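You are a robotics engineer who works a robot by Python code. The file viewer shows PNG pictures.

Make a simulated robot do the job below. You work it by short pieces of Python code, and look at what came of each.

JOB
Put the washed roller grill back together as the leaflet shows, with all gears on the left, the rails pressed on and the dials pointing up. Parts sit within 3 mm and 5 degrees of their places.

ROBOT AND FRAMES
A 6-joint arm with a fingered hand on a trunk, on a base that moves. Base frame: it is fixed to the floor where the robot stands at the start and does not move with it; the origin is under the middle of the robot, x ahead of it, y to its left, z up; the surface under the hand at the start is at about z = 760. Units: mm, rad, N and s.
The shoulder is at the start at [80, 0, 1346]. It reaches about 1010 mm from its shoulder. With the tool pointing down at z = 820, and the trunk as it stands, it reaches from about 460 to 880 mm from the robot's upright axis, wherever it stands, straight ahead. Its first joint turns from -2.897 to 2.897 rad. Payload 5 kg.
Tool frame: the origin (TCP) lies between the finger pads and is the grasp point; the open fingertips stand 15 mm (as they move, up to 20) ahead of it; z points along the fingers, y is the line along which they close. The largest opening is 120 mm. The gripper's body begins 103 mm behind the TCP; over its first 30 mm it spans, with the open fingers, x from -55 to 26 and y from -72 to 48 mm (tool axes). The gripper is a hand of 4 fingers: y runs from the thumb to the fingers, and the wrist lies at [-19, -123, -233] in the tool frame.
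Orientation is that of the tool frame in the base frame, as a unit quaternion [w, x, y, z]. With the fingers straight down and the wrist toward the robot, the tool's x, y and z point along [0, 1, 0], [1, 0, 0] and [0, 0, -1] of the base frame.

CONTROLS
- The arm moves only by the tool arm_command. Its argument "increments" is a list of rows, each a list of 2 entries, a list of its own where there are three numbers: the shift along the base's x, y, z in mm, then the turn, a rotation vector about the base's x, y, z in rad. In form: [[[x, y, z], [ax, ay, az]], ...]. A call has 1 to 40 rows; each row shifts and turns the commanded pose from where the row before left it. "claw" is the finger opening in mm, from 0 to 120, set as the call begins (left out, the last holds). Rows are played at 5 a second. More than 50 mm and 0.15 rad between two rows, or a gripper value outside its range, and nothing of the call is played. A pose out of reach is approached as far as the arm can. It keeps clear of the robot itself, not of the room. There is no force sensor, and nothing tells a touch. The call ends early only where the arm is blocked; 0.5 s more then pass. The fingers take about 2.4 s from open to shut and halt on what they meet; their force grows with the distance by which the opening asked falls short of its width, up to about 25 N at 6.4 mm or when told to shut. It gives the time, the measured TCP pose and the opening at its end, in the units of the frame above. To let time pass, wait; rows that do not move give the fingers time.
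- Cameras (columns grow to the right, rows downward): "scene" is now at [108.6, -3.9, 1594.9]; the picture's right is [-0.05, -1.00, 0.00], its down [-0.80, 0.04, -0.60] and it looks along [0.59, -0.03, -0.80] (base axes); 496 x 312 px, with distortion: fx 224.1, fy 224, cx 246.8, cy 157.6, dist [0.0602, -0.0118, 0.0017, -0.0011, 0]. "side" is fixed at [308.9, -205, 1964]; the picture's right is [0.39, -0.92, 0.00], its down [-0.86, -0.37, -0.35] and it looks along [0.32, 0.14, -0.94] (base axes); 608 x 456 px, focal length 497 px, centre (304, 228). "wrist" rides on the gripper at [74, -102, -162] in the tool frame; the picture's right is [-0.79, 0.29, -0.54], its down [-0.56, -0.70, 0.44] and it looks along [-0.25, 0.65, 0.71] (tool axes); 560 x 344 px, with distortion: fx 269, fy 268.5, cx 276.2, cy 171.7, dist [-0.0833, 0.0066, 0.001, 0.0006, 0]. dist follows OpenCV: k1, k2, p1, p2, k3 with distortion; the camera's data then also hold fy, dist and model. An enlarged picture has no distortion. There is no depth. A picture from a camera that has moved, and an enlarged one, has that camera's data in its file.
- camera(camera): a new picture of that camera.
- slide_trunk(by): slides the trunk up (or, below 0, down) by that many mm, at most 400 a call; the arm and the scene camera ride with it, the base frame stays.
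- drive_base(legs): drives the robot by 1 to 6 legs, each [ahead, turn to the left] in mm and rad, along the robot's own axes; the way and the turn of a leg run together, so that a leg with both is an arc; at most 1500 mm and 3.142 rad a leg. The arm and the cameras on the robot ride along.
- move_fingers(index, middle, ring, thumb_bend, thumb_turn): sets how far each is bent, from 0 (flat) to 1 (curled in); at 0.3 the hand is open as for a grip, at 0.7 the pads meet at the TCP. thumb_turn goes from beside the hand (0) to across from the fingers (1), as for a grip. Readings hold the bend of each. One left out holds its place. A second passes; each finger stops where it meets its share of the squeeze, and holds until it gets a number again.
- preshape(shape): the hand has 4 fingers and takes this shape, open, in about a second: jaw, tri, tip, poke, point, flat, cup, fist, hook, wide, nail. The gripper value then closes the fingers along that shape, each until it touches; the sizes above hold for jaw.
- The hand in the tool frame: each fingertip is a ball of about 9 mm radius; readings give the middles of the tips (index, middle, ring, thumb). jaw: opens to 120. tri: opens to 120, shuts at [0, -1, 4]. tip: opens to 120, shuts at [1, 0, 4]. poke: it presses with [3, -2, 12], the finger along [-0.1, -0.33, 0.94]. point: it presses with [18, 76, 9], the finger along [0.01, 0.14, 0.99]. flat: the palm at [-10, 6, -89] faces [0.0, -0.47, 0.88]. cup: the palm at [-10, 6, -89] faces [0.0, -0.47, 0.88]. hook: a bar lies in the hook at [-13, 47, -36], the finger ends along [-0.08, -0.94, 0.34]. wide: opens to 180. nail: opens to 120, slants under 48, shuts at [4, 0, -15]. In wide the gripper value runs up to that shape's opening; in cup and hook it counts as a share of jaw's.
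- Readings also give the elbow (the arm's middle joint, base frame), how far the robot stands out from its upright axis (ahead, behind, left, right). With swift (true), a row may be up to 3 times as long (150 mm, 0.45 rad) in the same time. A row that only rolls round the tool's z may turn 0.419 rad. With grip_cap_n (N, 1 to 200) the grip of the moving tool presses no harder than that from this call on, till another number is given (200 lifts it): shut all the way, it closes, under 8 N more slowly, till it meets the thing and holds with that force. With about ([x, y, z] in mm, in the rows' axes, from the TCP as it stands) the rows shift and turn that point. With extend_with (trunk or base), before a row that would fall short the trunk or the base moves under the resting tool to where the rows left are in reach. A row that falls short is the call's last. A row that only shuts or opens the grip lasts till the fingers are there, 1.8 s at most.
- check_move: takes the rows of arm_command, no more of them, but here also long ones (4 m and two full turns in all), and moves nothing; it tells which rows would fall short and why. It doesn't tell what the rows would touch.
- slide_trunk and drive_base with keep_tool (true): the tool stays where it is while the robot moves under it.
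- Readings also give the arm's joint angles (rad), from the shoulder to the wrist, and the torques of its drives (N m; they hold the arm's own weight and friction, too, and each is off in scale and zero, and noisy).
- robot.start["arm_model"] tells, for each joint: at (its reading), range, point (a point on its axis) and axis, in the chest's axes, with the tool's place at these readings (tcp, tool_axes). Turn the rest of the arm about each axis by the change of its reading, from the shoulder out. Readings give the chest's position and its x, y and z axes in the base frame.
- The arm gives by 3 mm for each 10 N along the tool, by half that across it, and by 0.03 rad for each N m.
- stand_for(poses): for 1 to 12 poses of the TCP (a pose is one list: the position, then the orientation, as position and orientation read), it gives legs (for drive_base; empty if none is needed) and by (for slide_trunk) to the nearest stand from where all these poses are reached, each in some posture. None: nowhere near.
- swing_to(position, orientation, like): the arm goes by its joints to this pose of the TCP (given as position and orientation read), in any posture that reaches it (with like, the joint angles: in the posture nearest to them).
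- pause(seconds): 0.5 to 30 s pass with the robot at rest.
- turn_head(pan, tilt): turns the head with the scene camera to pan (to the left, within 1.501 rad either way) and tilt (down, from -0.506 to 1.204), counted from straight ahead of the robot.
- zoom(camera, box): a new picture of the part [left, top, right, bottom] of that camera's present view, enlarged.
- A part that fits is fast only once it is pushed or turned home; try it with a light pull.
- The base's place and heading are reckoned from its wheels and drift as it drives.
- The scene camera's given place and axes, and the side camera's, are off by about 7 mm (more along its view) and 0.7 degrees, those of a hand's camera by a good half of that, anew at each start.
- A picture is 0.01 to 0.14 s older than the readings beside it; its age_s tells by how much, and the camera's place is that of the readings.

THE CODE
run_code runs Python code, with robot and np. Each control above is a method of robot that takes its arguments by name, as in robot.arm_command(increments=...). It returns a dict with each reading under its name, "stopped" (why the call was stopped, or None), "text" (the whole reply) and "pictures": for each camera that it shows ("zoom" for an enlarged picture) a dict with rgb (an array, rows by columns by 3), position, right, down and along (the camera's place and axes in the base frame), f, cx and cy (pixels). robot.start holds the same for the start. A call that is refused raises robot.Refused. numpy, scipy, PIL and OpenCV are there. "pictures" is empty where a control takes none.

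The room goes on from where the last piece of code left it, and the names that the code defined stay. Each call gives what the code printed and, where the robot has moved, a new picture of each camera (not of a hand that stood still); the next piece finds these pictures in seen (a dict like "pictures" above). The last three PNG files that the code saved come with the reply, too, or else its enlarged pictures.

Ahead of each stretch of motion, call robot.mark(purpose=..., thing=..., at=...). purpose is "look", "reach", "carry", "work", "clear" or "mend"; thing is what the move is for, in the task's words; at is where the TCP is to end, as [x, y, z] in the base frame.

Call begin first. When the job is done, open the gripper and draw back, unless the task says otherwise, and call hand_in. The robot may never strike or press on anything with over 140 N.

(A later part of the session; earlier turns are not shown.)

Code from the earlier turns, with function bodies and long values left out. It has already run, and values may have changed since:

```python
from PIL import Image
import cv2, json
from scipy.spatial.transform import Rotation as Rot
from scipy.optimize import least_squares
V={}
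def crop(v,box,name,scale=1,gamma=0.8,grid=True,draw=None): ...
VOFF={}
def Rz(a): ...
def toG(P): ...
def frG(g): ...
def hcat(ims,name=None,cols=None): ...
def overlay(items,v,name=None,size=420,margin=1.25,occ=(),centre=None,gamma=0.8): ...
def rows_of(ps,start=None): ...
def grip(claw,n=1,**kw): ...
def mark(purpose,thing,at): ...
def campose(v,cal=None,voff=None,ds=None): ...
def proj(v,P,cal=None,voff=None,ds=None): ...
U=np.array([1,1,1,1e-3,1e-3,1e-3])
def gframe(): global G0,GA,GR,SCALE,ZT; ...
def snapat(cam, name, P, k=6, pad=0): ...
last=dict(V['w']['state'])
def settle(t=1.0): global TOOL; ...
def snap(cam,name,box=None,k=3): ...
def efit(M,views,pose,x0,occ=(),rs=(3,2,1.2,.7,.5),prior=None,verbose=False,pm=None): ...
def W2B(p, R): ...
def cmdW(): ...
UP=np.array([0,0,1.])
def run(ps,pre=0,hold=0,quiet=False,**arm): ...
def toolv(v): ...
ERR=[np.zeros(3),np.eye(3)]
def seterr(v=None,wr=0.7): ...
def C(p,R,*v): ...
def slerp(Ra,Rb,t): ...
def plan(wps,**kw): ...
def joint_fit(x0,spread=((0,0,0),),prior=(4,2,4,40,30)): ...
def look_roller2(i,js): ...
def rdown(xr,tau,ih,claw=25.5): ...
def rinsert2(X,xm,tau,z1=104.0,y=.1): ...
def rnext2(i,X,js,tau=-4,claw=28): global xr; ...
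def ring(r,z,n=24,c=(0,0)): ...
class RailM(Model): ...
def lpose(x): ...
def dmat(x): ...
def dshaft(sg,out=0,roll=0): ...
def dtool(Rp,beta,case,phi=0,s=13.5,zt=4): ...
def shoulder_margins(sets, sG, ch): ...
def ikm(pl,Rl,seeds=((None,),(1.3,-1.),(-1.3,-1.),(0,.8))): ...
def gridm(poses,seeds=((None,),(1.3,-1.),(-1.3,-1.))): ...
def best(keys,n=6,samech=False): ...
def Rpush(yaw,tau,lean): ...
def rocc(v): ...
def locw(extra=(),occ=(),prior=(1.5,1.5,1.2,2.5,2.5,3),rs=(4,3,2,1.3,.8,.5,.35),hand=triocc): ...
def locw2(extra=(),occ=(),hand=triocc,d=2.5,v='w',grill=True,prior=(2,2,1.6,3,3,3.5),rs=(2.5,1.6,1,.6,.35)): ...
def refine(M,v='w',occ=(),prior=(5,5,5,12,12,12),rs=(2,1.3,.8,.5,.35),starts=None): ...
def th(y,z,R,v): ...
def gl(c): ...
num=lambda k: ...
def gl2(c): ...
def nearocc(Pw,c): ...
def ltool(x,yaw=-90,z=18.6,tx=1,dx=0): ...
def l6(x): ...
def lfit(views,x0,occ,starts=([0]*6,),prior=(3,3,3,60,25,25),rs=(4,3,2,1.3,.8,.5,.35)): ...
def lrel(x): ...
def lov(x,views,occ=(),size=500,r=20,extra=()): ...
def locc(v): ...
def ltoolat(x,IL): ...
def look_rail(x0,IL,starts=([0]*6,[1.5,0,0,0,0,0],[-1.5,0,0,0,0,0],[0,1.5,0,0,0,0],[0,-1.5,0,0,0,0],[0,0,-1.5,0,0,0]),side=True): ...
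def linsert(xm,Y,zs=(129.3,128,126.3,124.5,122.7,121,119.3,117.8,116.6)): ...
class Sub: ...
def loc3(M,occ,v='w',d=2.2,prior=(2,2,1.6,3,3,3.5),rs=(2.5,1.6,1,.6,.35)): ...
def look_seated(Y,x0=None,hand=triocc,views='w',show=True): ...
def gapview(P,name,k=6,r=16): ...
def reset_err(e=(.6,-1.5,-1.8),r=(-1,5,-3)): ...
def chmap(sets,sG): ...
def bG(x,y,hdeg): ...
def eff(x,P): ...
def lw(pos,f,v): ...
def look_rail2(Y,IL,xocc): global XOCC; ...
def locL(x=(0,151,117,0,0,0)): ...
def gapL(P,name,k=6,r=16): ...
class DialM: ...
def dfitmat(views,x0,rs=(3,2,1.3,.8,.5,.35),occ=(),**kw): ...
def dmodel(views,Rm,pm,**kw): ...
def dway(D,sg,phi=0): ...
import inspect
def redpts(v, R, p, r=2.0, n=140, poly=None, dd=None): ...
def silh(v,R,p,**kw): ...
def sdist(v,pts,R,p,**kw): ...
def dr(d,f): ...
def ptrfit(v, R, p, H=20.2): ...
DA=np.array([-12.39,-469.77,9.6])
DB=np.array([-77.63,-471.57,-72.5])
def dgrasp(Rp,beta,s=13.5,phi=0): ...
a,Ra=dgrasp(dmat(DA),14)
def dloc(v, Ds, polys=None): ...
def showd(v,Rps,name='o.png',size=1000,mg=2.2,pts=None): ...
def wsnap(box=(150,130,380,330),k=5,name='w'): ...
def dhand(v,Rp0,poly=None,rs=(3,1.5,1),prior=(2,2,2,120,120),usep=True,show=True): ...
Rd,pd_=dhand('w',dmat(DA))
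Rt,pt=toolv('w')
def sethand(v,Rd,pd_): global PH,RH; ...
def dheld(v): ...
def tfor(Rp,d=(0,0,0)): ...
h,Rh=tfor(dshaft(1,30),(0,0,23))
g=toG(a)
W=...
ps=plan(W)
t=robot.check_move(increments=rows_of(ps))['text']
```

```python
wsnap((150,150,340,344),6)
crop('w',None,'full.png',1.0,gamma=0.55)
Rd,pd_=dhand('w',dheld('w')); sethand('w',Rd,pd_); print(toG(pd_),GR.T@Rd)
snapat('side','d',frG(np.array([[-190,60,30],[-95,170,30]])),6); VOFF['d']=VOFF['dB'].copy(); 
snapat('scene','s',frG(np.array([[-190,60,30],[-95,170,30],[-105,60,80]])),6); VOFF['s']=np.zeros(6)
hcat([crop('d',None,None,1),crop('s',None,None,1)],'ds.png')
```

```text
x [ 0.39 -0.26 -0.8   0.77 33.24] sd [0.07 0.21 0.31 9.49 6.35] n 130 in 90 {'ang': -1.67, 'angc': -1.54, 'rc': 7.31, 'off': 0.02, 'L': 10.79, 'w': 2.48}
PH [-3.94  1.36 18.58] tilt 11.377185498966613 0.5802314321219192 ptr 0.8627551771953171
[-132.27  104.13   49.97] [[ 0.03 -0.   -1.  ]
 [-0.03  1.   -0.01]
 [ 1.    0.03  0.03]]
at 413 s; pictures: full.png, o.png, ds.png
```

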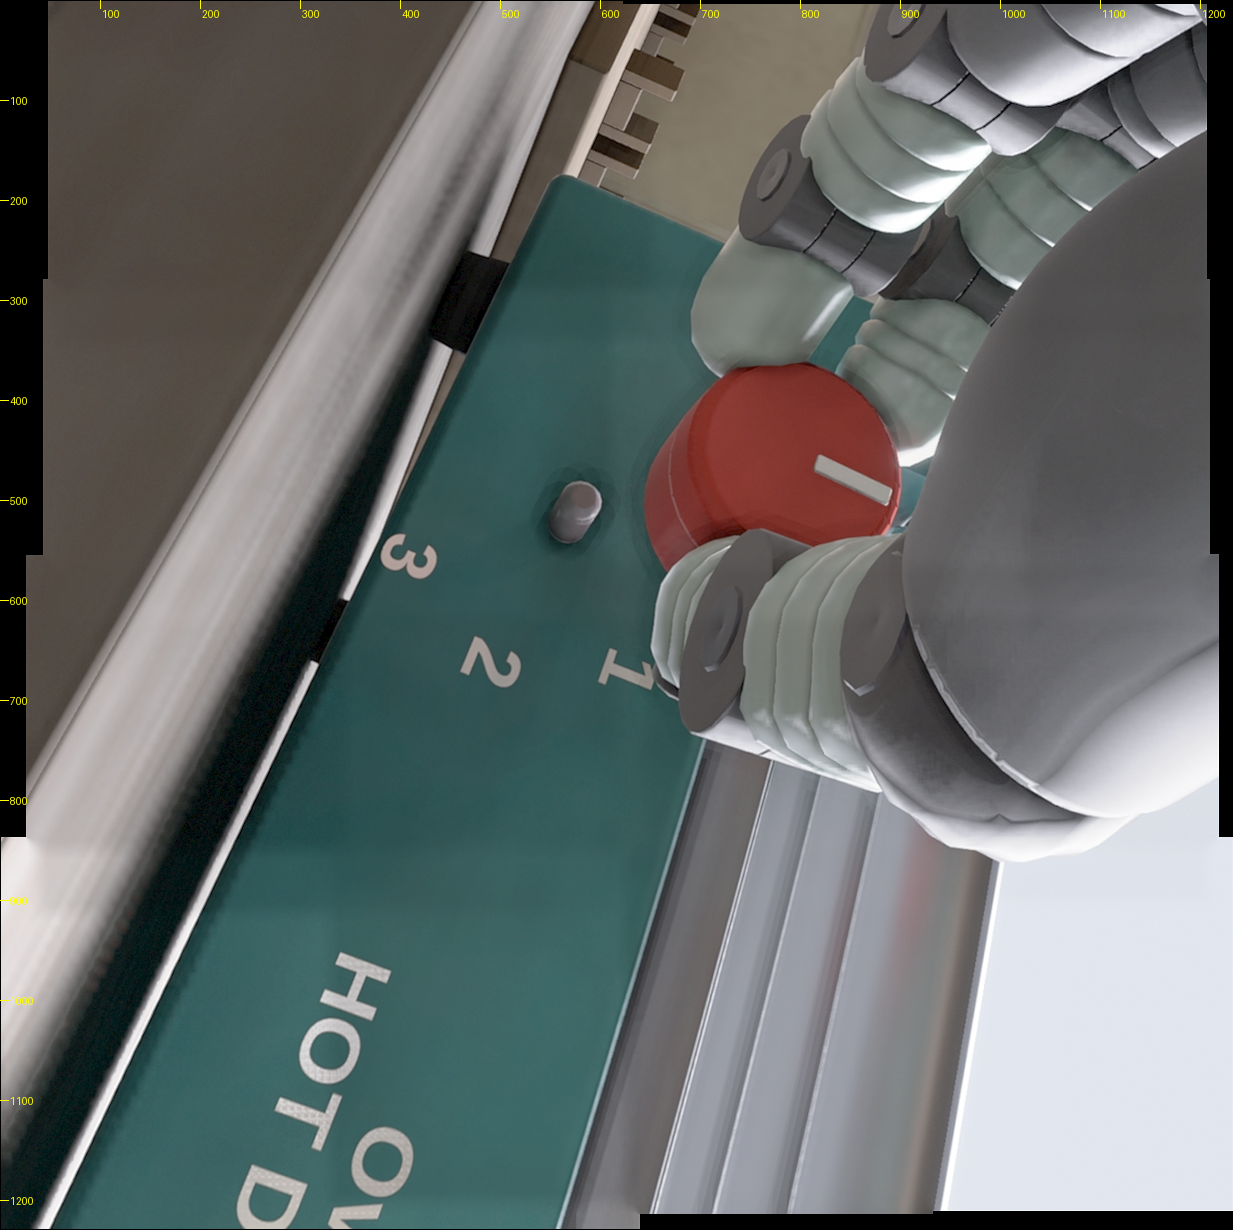

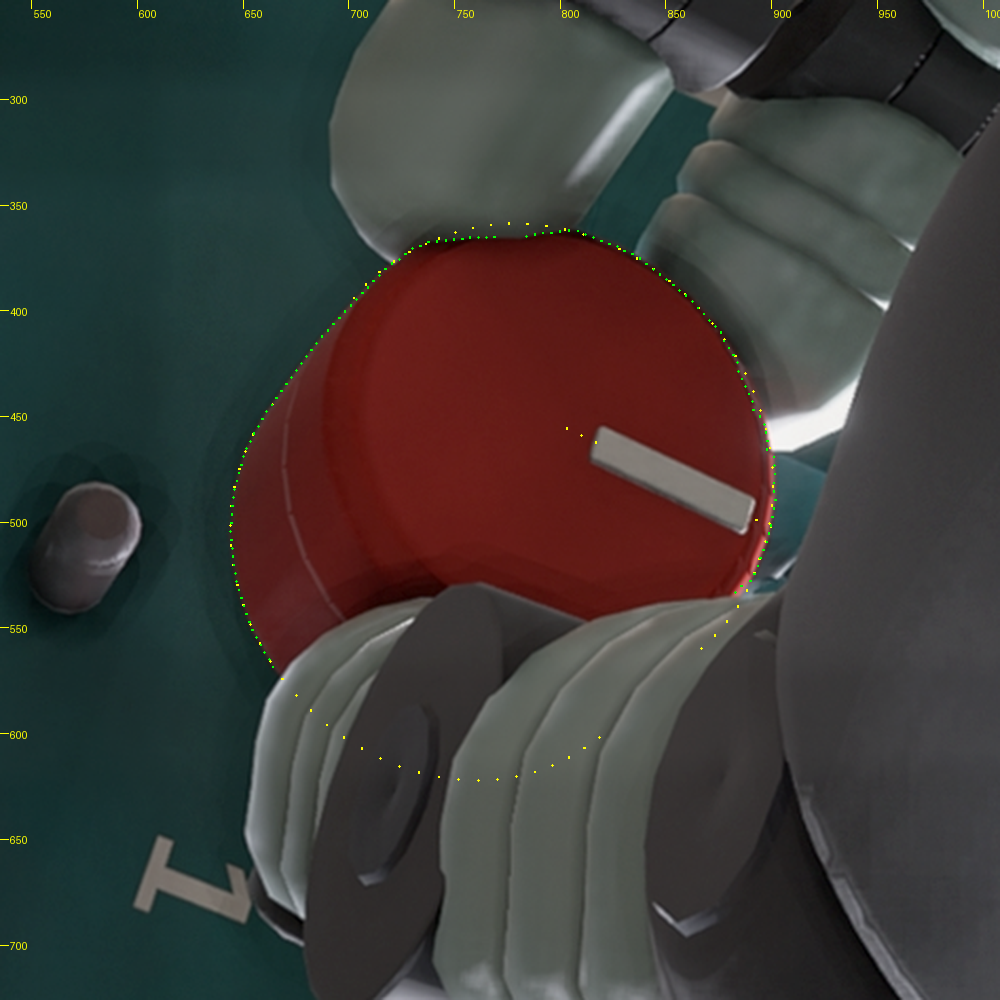

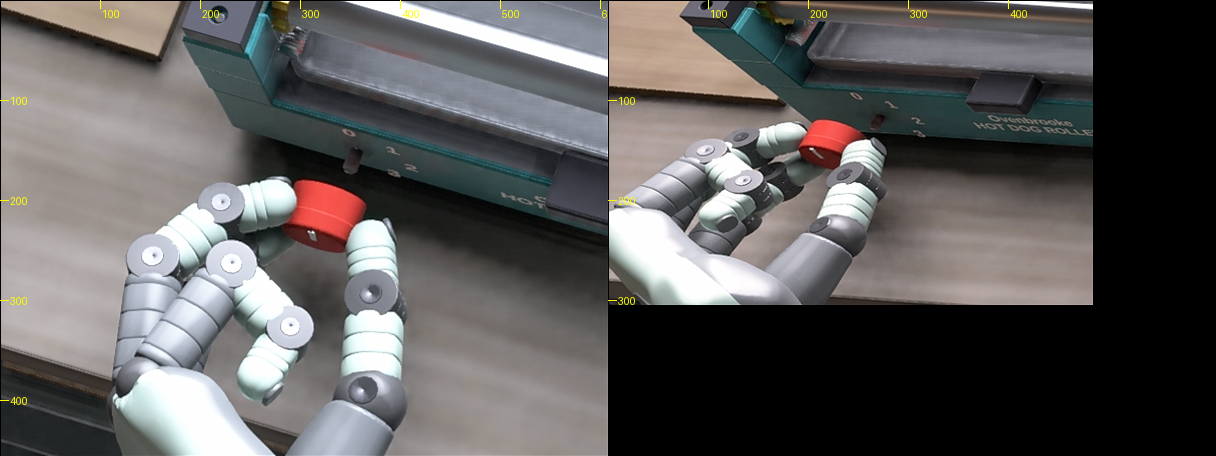

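```python
def shM(v,sg,**kw): R,p=dshaft(sg); return DialM([(campose(v)[1]-p)@R],**{**dict(R=3,H=10,c=1,ptr=False),**kw})
ims=[overlay([(shM(v,1),*dshaft(1))],v,None,size=420,margin=2.2,gamma=.55) for v in 'wds']
hcat(ims,'o.png')
def drl(v,lines,col=(255,255,0)):
    def dr(d,f):
        for A,B in lines:
            for q in f(proj(v,frG(np.linspace(A,B,int(np.linalg.norm(np.subtract(A,B))/1.5)+2)))): d.ellipse([q[0]-.7,q[1]-.7,q[0]+.7,q[1]+.7],fill=col)
    return dr
crop('w',None,'full.png',1.0,gamma=0.55,draw=drl('w',[([-105,-50,z],[-105,164.6,z]) for z in(8,54.5)]+[([-105,164.6,8],[-105,164.6,54.5])]))
```

```text
at 413 s; pictures: o.png, full.png
```

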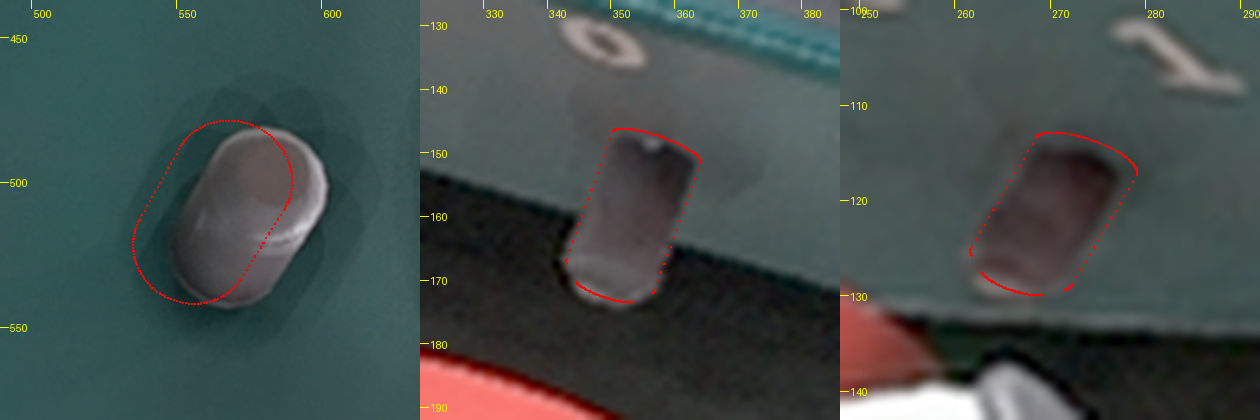

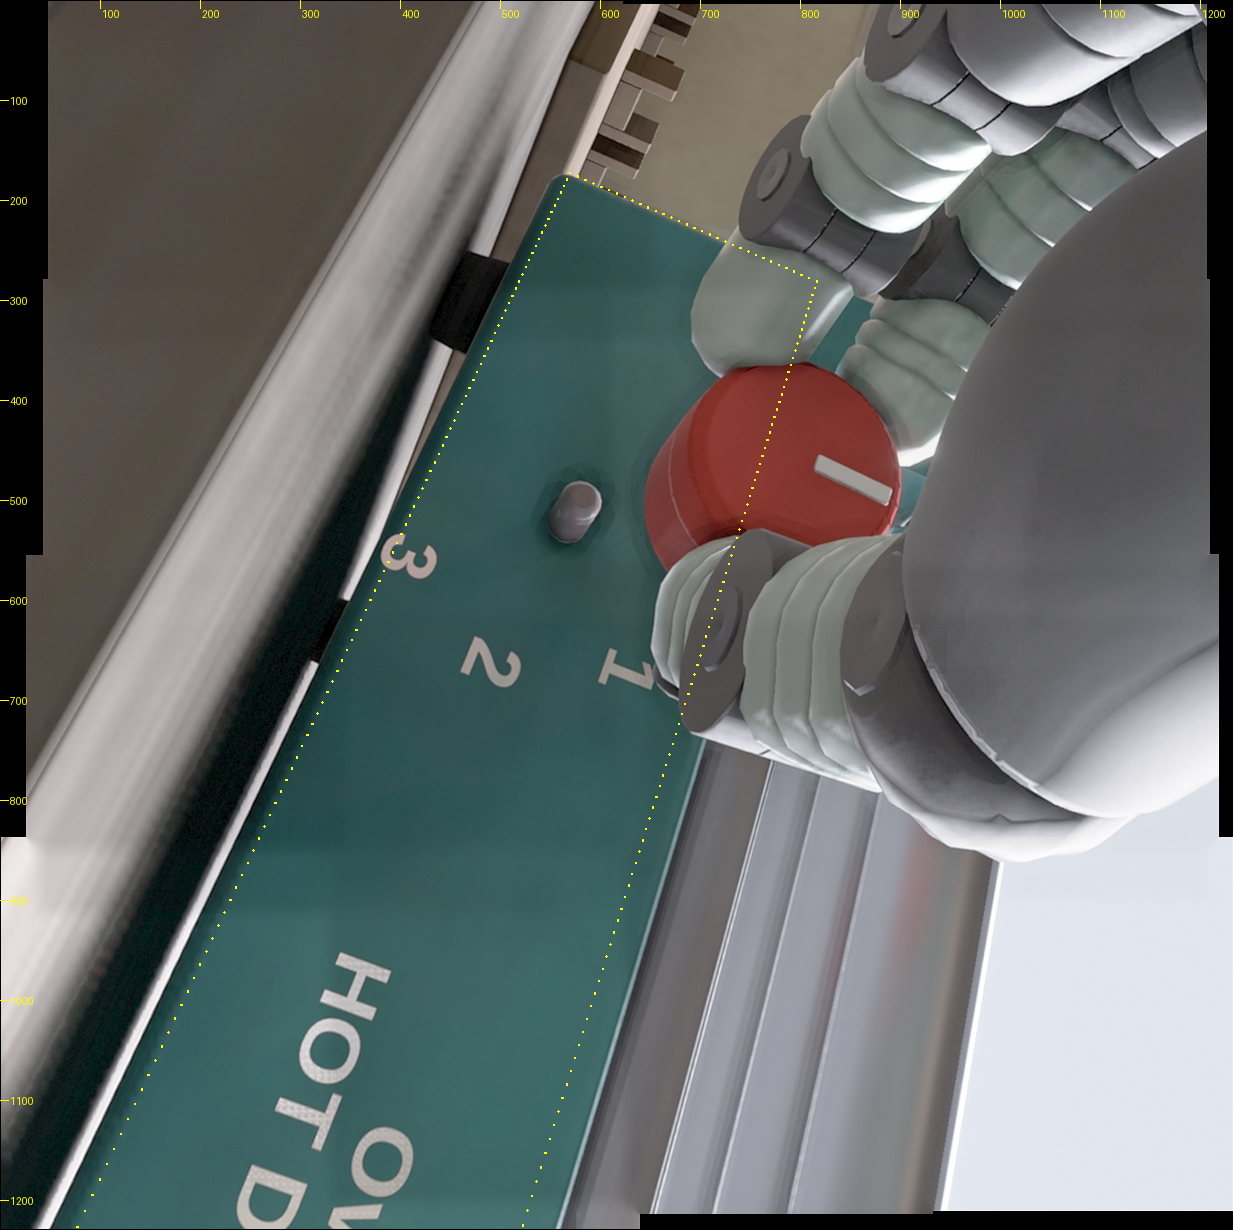

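```python
def shloc(v,sg,rs=(2.5,1.5,1,.6,.35),occ=(),**kw):
    R,p=dshaft(sg); best=[]
    M=shM(v,sg,**kw); c=campose(v)[1]; d=(p-c)/np.linalg.norm(p-c); B=np.linalg.svd(d[None])[2][1:].T
    for s in([0,0],[1.5,0],[-1.5,0],[0,1.5],[0,-1.5]) if v=='w' else([0,0],):
        x=efit(M,[v],lambda x:(R,p+B@x),s,rs=rs,occ=occ); best.append((efit.q,x))
    q,x=max(best,key=lambda b:b[0]); VOFF[v]=VOFF[v]-np.r_[B@x,0,0,0]; print(v,'shift',-(B@x)@GR,'q',round(q,2))
shloc('w',1); shloc('d',1,rs=(1,.7,.5),H=10.2); shloc('s',1,rs=(1,.7,.5),H=10.2)
ims=[overlay([(shM(v,1),*dshaft(1))],v,None,size=420,margin=2.2,gamma=.55) for v in 'wds']
R_,p_=dheld('w'); print(toG(p_))
ims2=[showd(v,[(R_,p_)],None,size=620,mg=1.5,pts=redpts(v,R_,p_,r=2.5,n=100)) for v in 'ds']
hcat(ims,'o.png'); hcat(ims2,'o2.png')
```

```text
w shift [ 0.26 -0.3  -1.69] q 0.67
d shift [ 0.24 -0.39 -0.03] q 0.31
s shift [-0.73  0.37 -0.07] q 0.12
[-132.01  103.82   48.28]
at 413 s; pictures: o.png, o2.png
```

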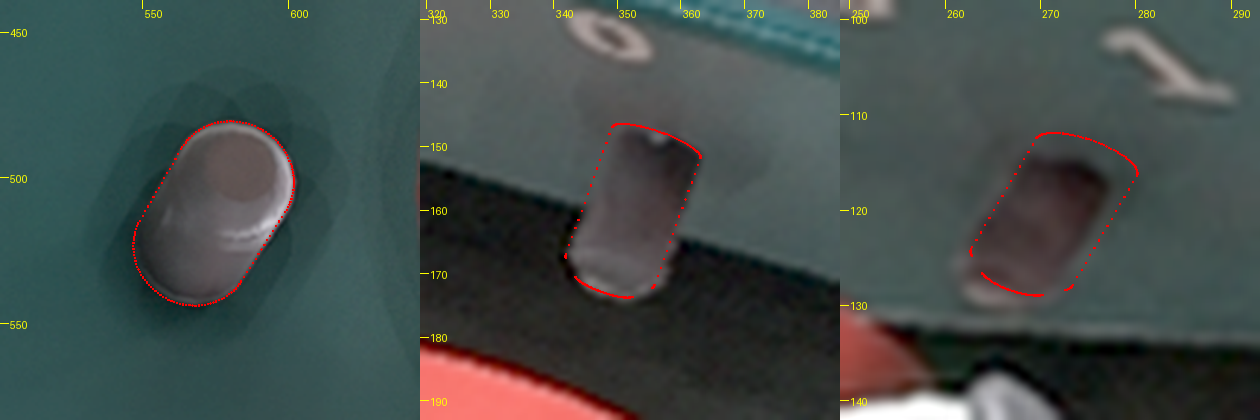

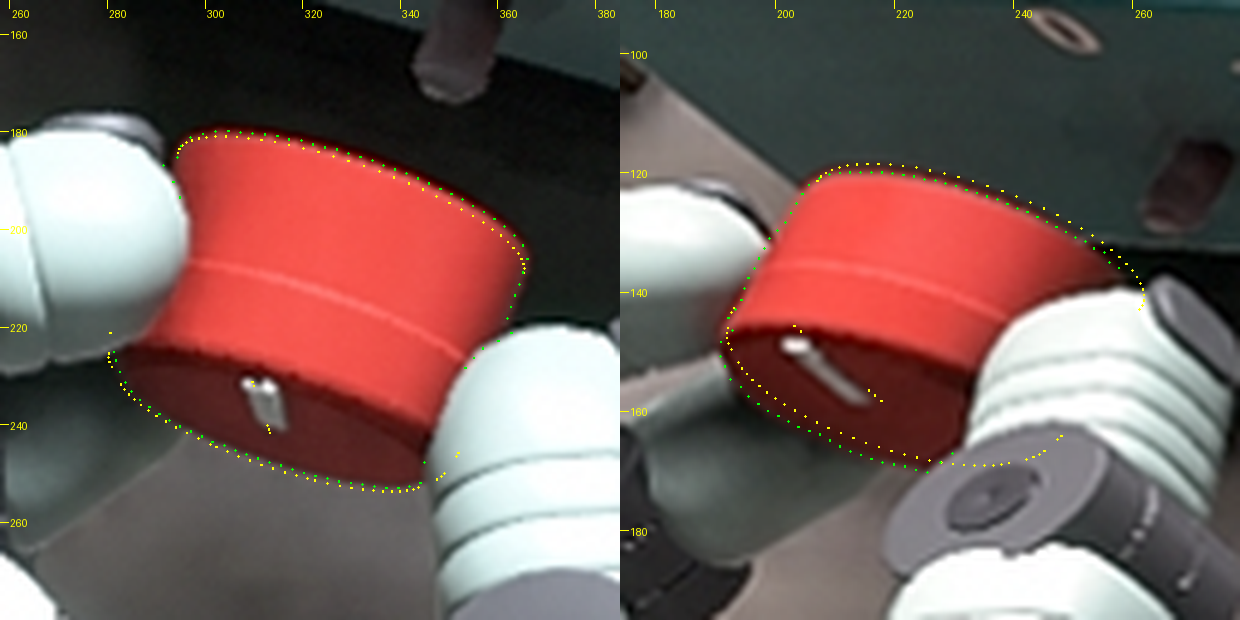

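```python
seterr('w')
import copy
def keepv(v,name): V[name]=dict(V[v],name=name); VOFF[name]=VOFF[v].copy()
keepv('w','fL'); keepv('d','dL')
FR=GR@np.array([[0,0,-1],[0,1,0],[1,0,0.]])
def rect(v,yz,h,res=8):
    t=(np.arange(int(2*h*res))+.5)/res-h; yy,zz=np.meshgrid(yz[0]-t,yz[1]-t); uv=proj(v,frG(np.stack([yy*0-105,yy,zz],-1))).astype(np.float32)-.5
    return cv2.remap(V[v]['rgb'],uv[...,0],uv[...,1],cv2.INTER_CUBIC)
Image.fromarray((255*(rect('fL',(85,32),90,6)/255.)**.55).astype(np.uint8)[360:730]).save('r.png')
p1,R1=tfor(dshaft(1,18),(0,0,3)); p2,R2=tfor(dshaft(1,13))
ps=plan([C(p1,R1,12),C(p2,R2,4)],blend=4); run(ps)
wsnap((150,150,340,344),6); crop('w',None,'full.png',1.0,gamma=0.55)
```

```text
err G [ 6.14 -1.45 -0.69] [ 6.98 -6.21  3.41]
5 rows, least margin 0.61 at 4
t 414.5 stop None pos [550.8  89.6 794.2] G [-137.8   105.22   29.85] err [ 6.33 -0.92  1.68] [ 9.43 -6.93  4.43] w 22.2 chest [165.4, -703.2, 1286.9]
at 414 s; pictures: scene, wrist, side, r.png, full.png
```

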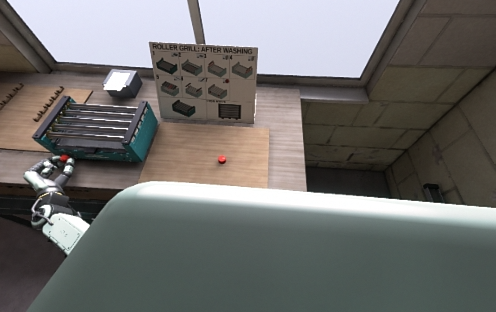

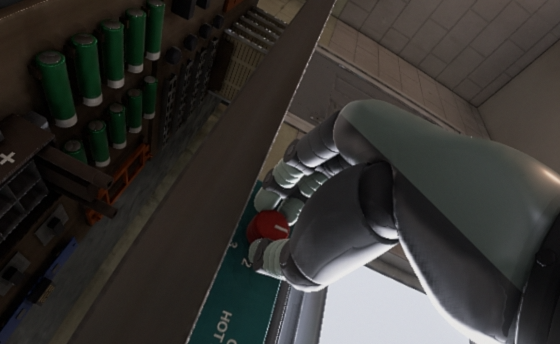

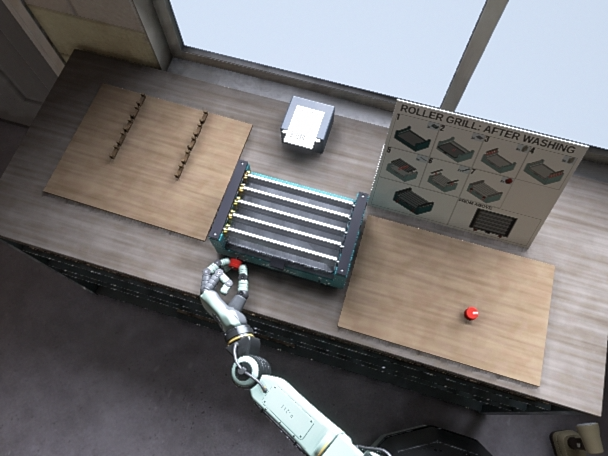

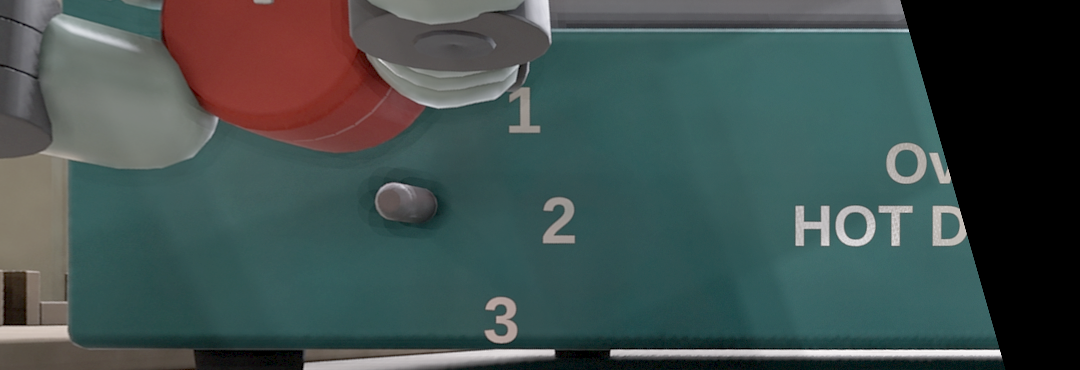

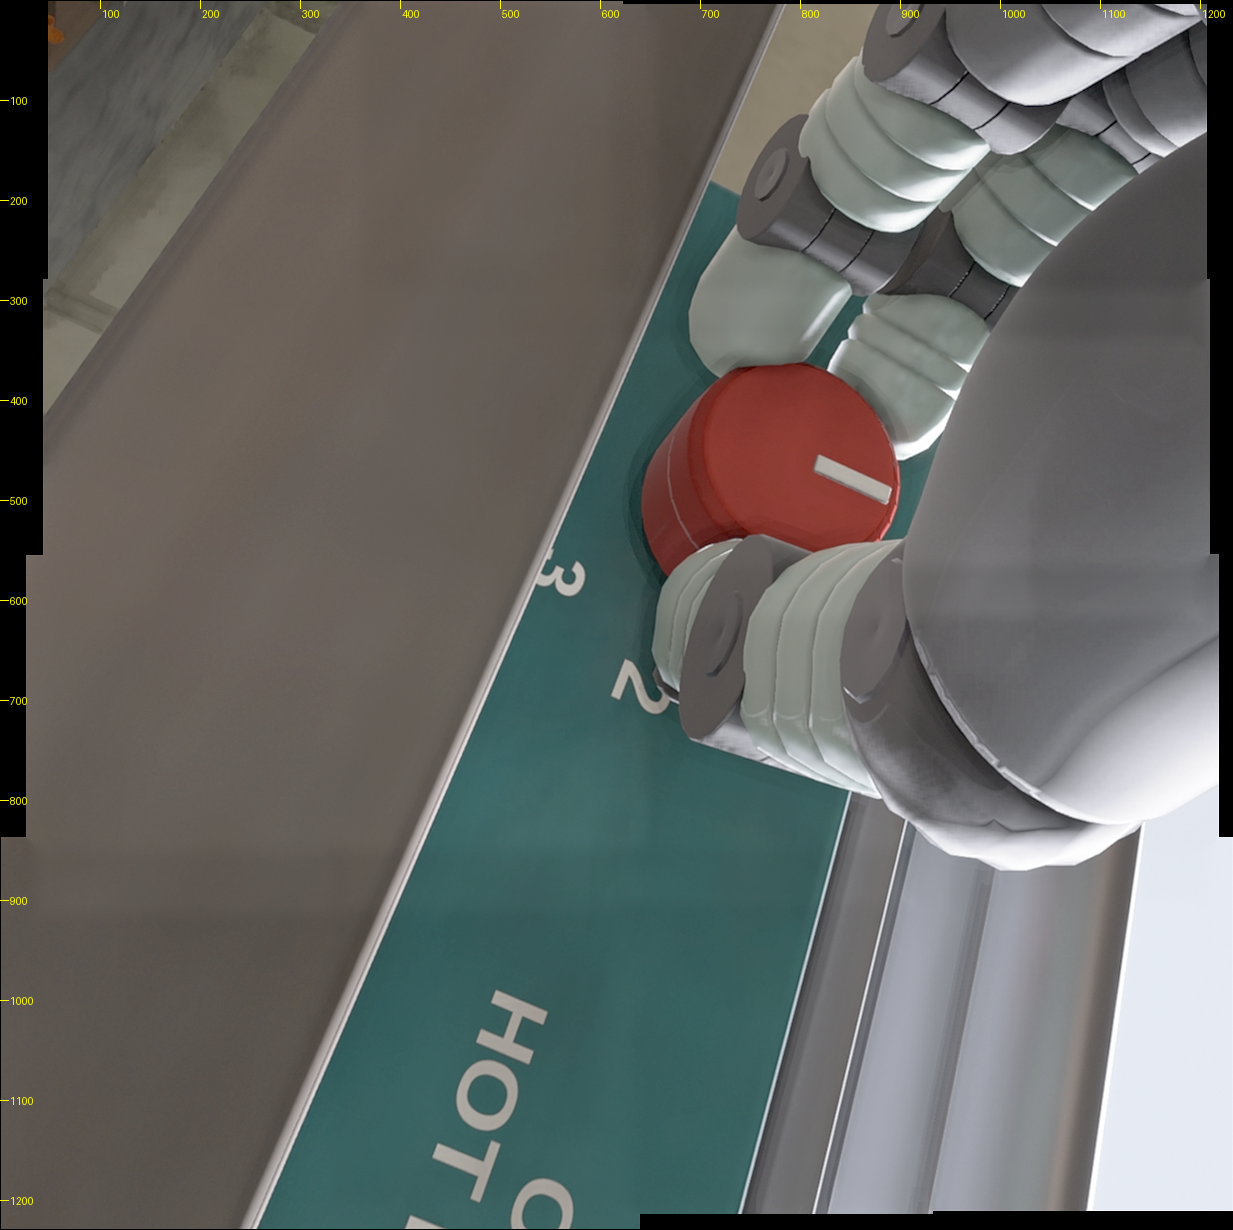

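```python
def floc(v,ref,patches,prior=(2,2,2,2.5,2.5,2.5),res=10,sr=3.5):
    VOFF[v]=np.zeros(6); Ps=[];uvs=[]
    for it in range(2):
        Ps=[];uvs=[];sc=[]
        for (y0,y1,z0,z1) in patches:
            def rc(vv,m):
                ys=np.arange(y1+m,y0-m,-1/res); zs=np.arange(z1+m,z0-m,-1/res); yy,zz=np.meshgrid(ys,zs); uv=proj(vv,frG(np.stack([yy*0-105,yy,zz],-1))).astype(np.float32)-.5
                return cv2.remap(V[vv]['rgb'][...,0].astype(np.float32),uv[...,0],uv[...,1],cv2.INTER_CUBIC)
            m=sr if it==0 else 1; c=cv2.matchTemplate(rc(v,m),rc(ref,0),cv2.TM_CCOEFF_NORMED); i,j=np.unravel_index(c[1:-1,1:-1].argmax(),np.subtract(c.shape,2)); i+=1;j+=1
            sub=lambda a,b,c_:0.5*(a-c_)/(a-2*b+c_-1e-12); dz=m-(i+sub(*c[i-1:i+2,j]))/res; dy=m-(j+sub(*c[i,j-1:j+2]))/res
            P=np.array([-105,(y0+y1)/2,(z0+z1)/2]); sc.append((round(float(c[i,j]),2),round(float(dy),2),round(float(dz),2)))
            if c[i,j]>.8: Ps.append(frG(P)); uvs.append(proj(v,frG(P+[0,dy,dz])))
        c0=campose(v,voff={})[1]; k=V[v]['f']/np.linalg.norm(Ps[0]-c0)
        def r_(x): VOFF[v]=x*U; return np.r_[((proj(v,Ps)-uvs)/k/0.05).ravel(),x/np.array(prior)]
        s=least_squares(r_,VOFF[v]/U,loss='soft_l1'); r_(s.x)
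    print(sc,'voff G',s.x[:3]@GR,s.x[3:]@GR)
PL=[(78,86,19,27),(88.5,95.5,9,13.5),(35,44,19,29),(28,36,19,29),(21,29,30,39)]
floc('w','fL',PL)
Rd,pd_=dhand('w',dheld('w')); sethand('w',Rd,pd_); print('dial',toG(pd_),(GR.T@Rd).round(3),'cam',toG(campose('w')[1]))
snapat('side','d',frG(np.array([[-190,60,30],[-95,170,30]])),6); VOFF['d']=VOFF['dL'].copy()
snapat('scene','s',frG(np.array([[-190,60,30],[-95,170,30],[-105,60,80]])),6); VOFF['s']=np.zeros(6)
hcat([showd(v,[(Rd,pd_)],None,size=620,mg=1.5,pts=np.r_[redpts(v,Rd,pd_,r=2.5,n=100),proj(v,shM(v,1).P@dshaft(1)[0].T+dshaft(1)[1])]) for v in 'ds'],'o2.png')
```

```text
[(0.97, -0.01, -0.01), (1.0, -0.0, 0.0), (1.0, -0.01, -0.0), (0.99, 0.0, 0.0), (0.67, 0.05, -0.05)] voff G [-0.45 -1.13 -1.13] [ 0.69  0.23 -0.11]
x [-0.25 -0.35  0.31 -6.04 13.92] sd [0.07 0.19 0.29 9.67 7.33] n 127 in 87 {'ang': 1.75, 'angc': 1.95, 'rc': 7.33, 'off': 0.02, 'L': 10.69, 'w': 2.46}
PH [-3.47  0.93 18.35] tilt 10.584219128036155 0.9379561103897506 ptr 2.605902523110975
dial [-117.93  104.55   27.91] [[ 0.01 -0.   -1.  ]
 [ 0.03  1.    0.  ]
 [ 1.   -0.03  0.01]] cam [-313.05   -1.28  -13.59]
at 414 s; pictures: o.png, o2.png
```

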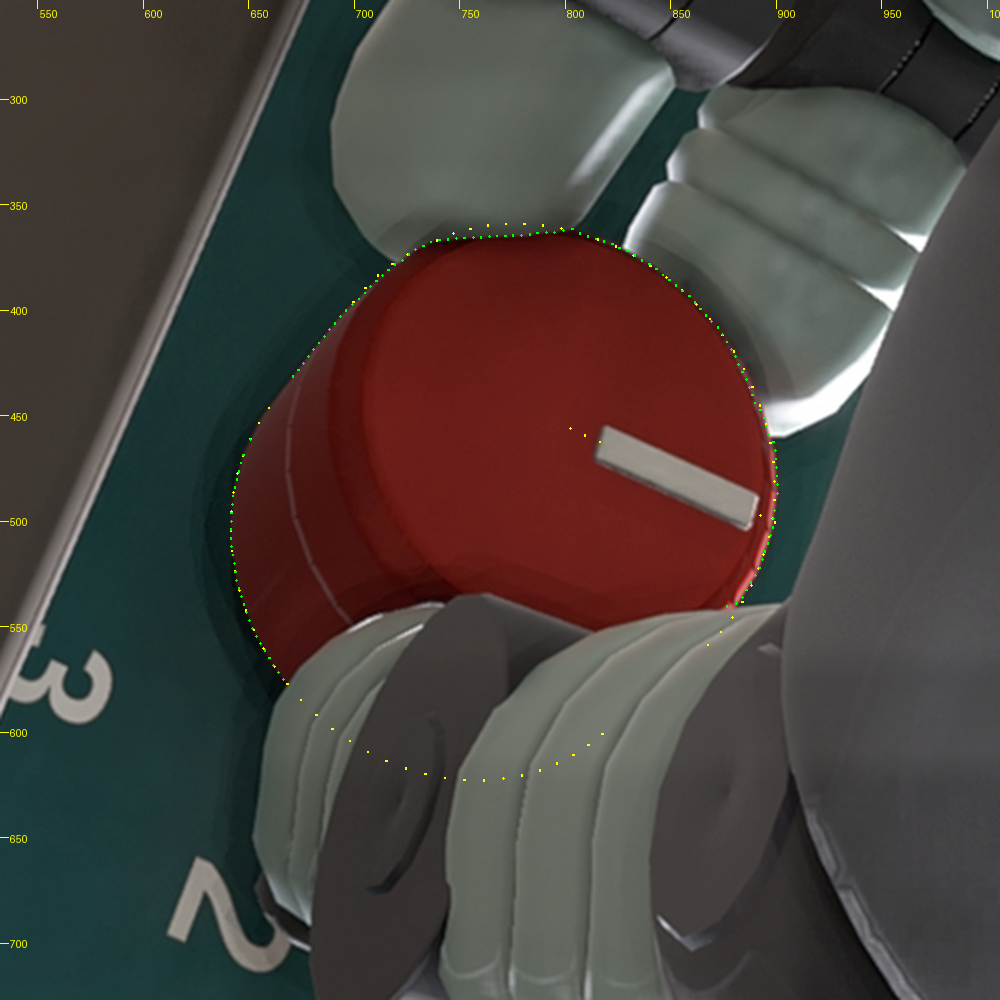

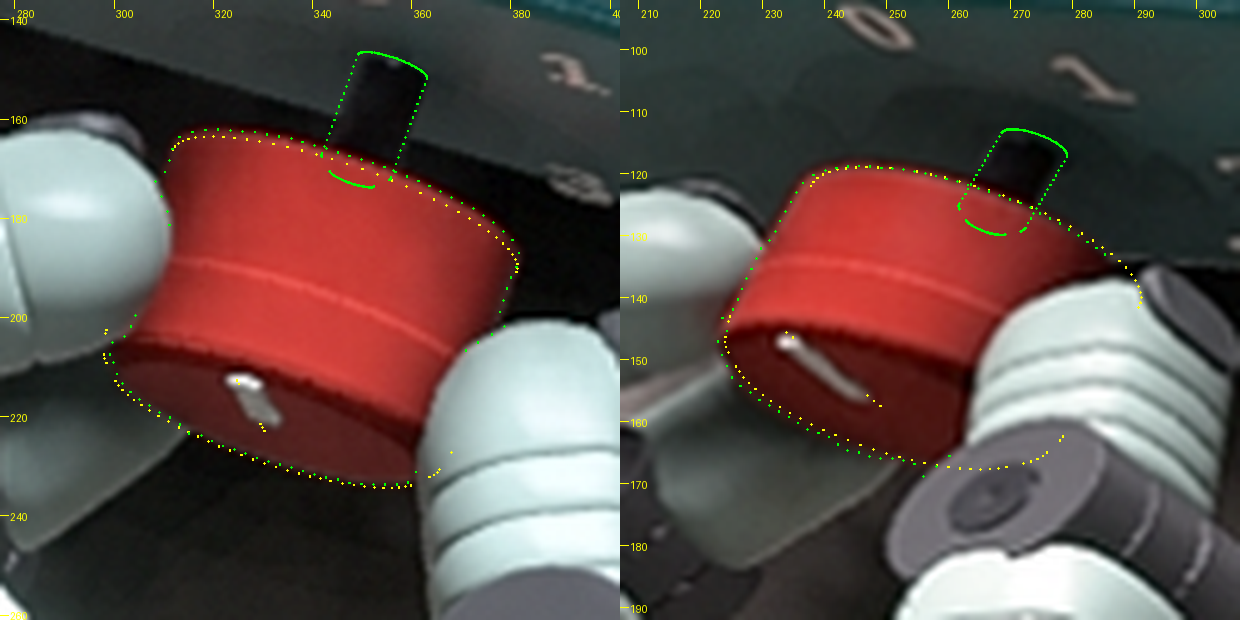

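```python
seterr('w')
p1,R1=tfor(dshaft(1,10.5)); p2,R2=tfor(dshaft(1,-1.5))
mark('work','dial',W2B(*tfor(dshaft(1,0)))[0])
ps=plan([C(p1,R1,2),C(p2,R2,2.6)],blend=1); run(ps)
def dcheck(sg,ref,PP,sref):
    global Rd,pd_
    wsnap((150,150,340,344),6); floc('w',ref,PP)
    Rd,pd_=dhand('w',dheld('w')); sethand('w',Rd,pd_); print('dial',toG(pd_),(GR.T@Rd).round(3),'ptr deg',np.degrees(np.arcsin((GR.T@Rd)[1,0])).round(1))
    Rt,pt=toolv('w'); pc,Rc=cmdW(); print('tool - (cmd+ERR)',(pt-pc-ERR[0])@GR)
    B=frG(np.array([[-190,sg*105-50,30],[-95,sg*105+65,30],[-105,sg*105-50,80]]))
    snapat('side','d',B,6); VOFF['d']=VOFF[sref].copy(); snapat('scene','s',B,6); VOFF['s']=np.zeros(6)
    hcat([showd(v,[(Rd,pd_)],None,size=620,mg=1.7,pts=proj(v,np.array(ring(15,0,48))@dshaft(sg)[0].T+dshaft(sg)[1])) for v in 'ds'],'o2.png')
PL=[(78,86,19,24),(88.5,95.5,10.5,13.5),(35,44,19,29),(28,36,19,29)]
dcheck(1,'fL',PL,'dL')
```

```text
err G [ 6.53 -1.58 -0.12] [ 7.04 -6.84  8.34]
7 rows, least margin 0.51 at 5
t 416.1 stop None pos [561.9  91.6 792.7] G [-126.55  106.04   28.35] err [ 3.13 -0.9   0.63] [ 4.02 -5.18  5.04] w 20.6 chest [165.1, -702.7, 1286.2]
[(0.39, -0.23, -0.59), (0.58, 0.62, 0.23), (0.99, 0.0, -0.0), (0.99, -0.0, 0.0)] voff G [ 0.53 -0.79 -1.58] [ 0.03  0.42 -0.25]
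x [  -1.78   -5.35   -0.15 1263.08 -507.89] sd [0.1  0.2  0.35 7.42 6.6 ] n 107 in 36 {'ang': 37.95, 'angc': 25.58, 'rc': 2.85, 'off': -0.62, 'L': 22.65, 'w': 3.81}
PH [-4.07  6.73  8.82] tilt 21.02259814892231 -66.876194448488 ptr 1.0051613496794563
dial [-115.31  110.79   30.13] [[-0.85 -0.49 -0.21]
 [-0.02  0.42 -0.91]
 [ 0.53 -0.77 -0.36]] ptr deg -1.0
tool - (cmd+ERR) [-2.47  0.25 -0.16]
at 416 s; pictures: scene, wrist, side, o.png, o2.png
```

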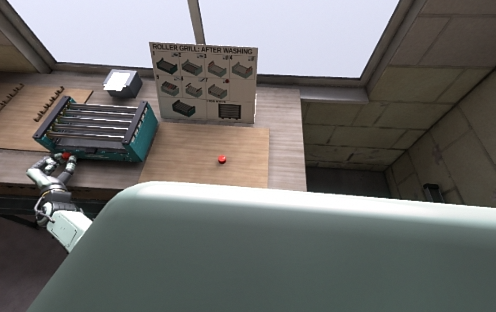

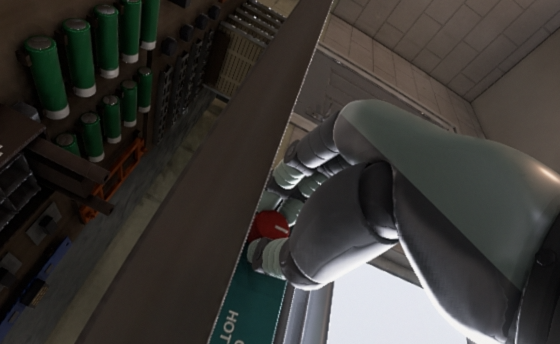

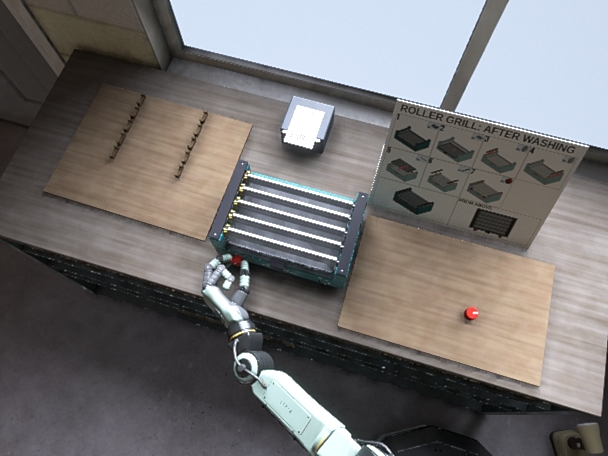

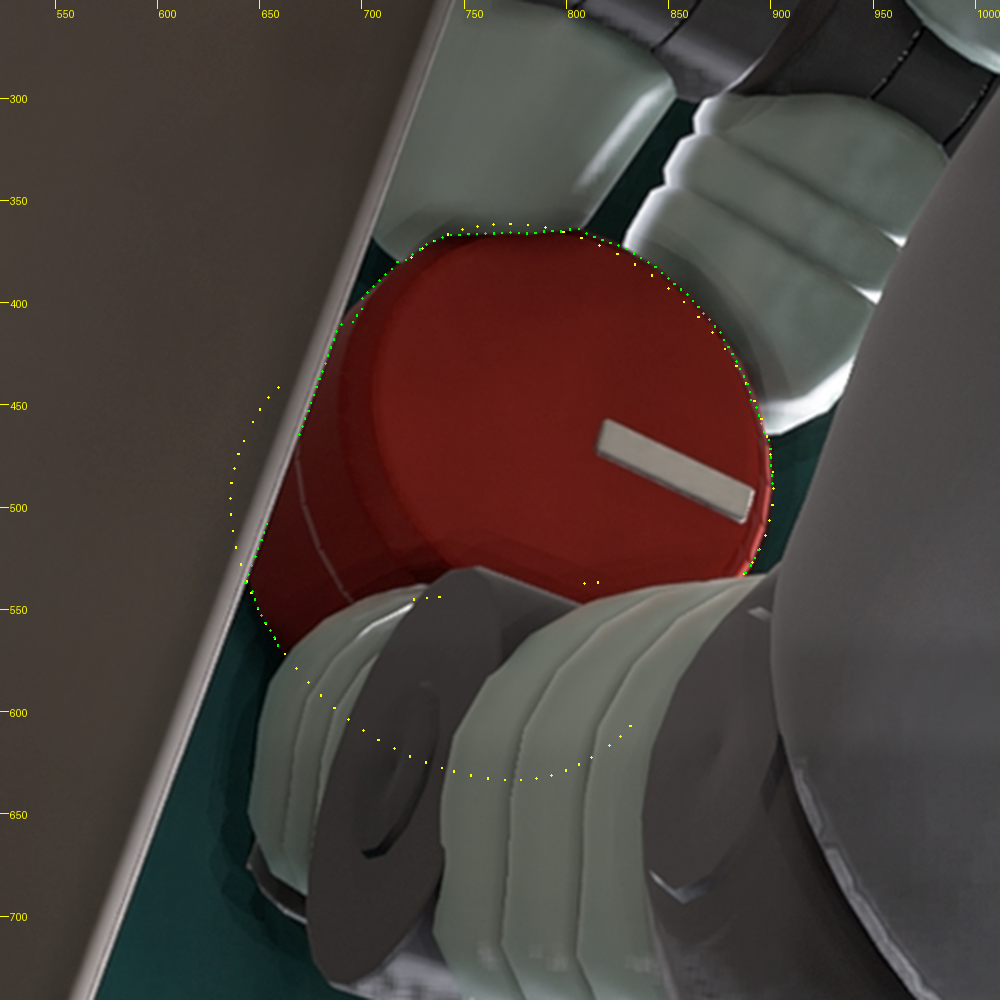

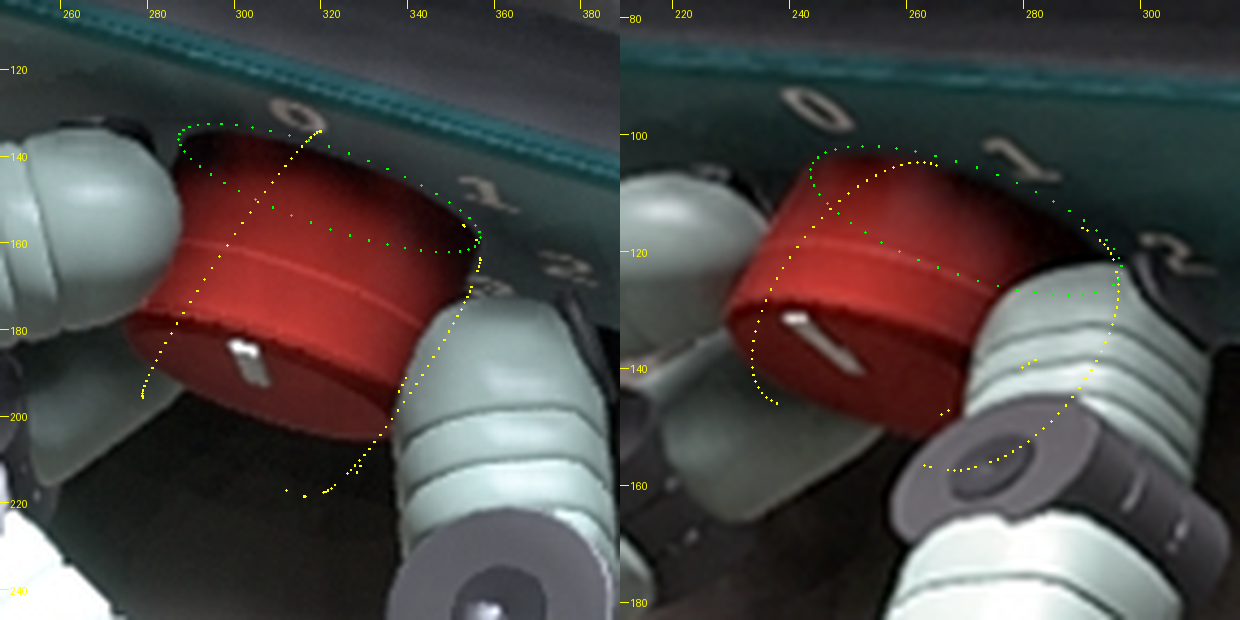

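```python
src=inspect.getsource(ptrfit).replace("j=1+st[1:,4].argmax()","j=1+np.argmax([st[i,4]*(4<rr[lab==i].mean()<10)*(rr[lab==i].min()<5) for i in range(1,n)])"); exec(src)
def dseat(sg,show=True):
    global Rd,pd_
    R0,p0=dshaft(sg); out={}
    for v in 'dsw':
        x=np.zeros(3)
        for r in(2.5,1.2):
            pts=redpts(v,R0,p0+R0@x,r=r,n=160)
            def res(y): e=sdist(v,pts,R0,p0+R0@y)/0.15; return np.r_[np.sign(e)*np.sqrt(np.log1p(e**2))*.4,y[0]/.15,y[1]/.5]
            x=least_squares(res,x).x
        out[v]=x
    Rd,pd_=R0,p0+R0@out['w']; pf=ptrfit('w',Rd,pd_,19.75); Rd=R0@Rz(np.radians(pf['ang'])); print({k:a.round(2) for k,a in out.items()},{k:round(float(a),2) for k,a in pf.items()})
    if show: hcat([showd(v,[(Rd,p0)],None,size=420,mg=1.5) for v in 'wds'],'o2.png')
dseat(1); sethand('w',Rd,pd_)
```

```text
{'d': array([-0.  , -0.48,  0.93]), 's': array([0.04, 0.4 , 1.42]), 'w': array([-0.  , -0.13,  0.97])} {'ang': -0.89, 'angc': 0.76, 'rc': 7.33, 'off': 0.21, 'L': 10.66, 'w': 2.46}
PH [-3.62  0.59 18.32] tilt 10.48733570054484 0.8292674041361966 ptr 1.4732741473129205
at 416 s; pictures: o2.png
```

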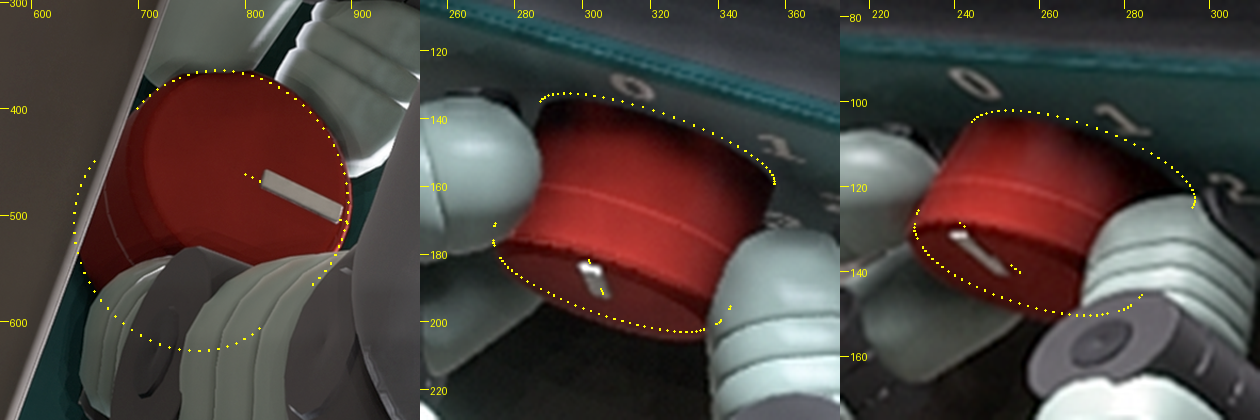

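```python
tq0=np.array(last['joint torques']); pc0,Rc0=cmdW()
ps=[W2B(pc0+GR@[d,0,0],Rc0) for d in(0,1.5,3,4.5,5.5,5.5)]
run(ps,claw=0,grip_cap_n=22); print(np.array(last['joint torques'])-tq0)
def dcheck(sg,ref,PP,sref):
    wsnap((150,150,340,344),6); floc('w',ref,PP)
    Rt,pt=toolv('w'); pc,Rc=cmdW(); print('tool',toG(pt),'tool - (cmd+ERR)',(pt-pc-ERR[0])@GR)
    B=frG(np.array([[-190,sg*105-50,30],[-95,sg*105+65,30],[-105,sg*105-50,80]]))
    snapat('side','d',B,6); VOFF['d']=VOFF[sref].copy(); snapat('scene','s',B,6); VOFF['s']=np.zeros(6)
    dseat(sg); print('PH',(pd_-pt)@Rt)
keepv('d','d1')
PL=[(35,44,19,29),(28,36,19,29),(22,29,21,29)]
dcheck(1,'fL',PL,'dL')
```

```text
t 417.4 stop None pos [564.   90.4 791.9] G [-124.59  104.62   27.55] err [-0.24 -2.69 -0.17] [-0.06 -5.45  6.85] w 20.6 chest [165.5, -703.8, 1286.3]
[ 4.57  2.45 -0.1   1.32 -0.12 -1.   -0.14]
[(1.0, -0.01, 0.01), (0.99, 0.0, 0.0), (0.99, 0.01, -0.0)] voff G [-0.91 -1.48 -0.48] [-0.17  0.09 -0.31]
tool [-123.41  104.28   27.32] tool - (cmd+ERR) [-6.76  0.51 -0.28]
{'d': array([-0.  , -0.42,  0.88]), 's': array([0.04, 0.32, 1.47]), 'w': array([ 0.04, -0.23,  1.09])} {'ang': -0.84, 'angc': 0.44, 'rc': 7.32, 'off': 0.16, 'L': 10.64, 'w': 2.44}
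PH [-3.56  0.16 16.96]
at 417 s; pictures: scene, wrist, side, o2.png
```

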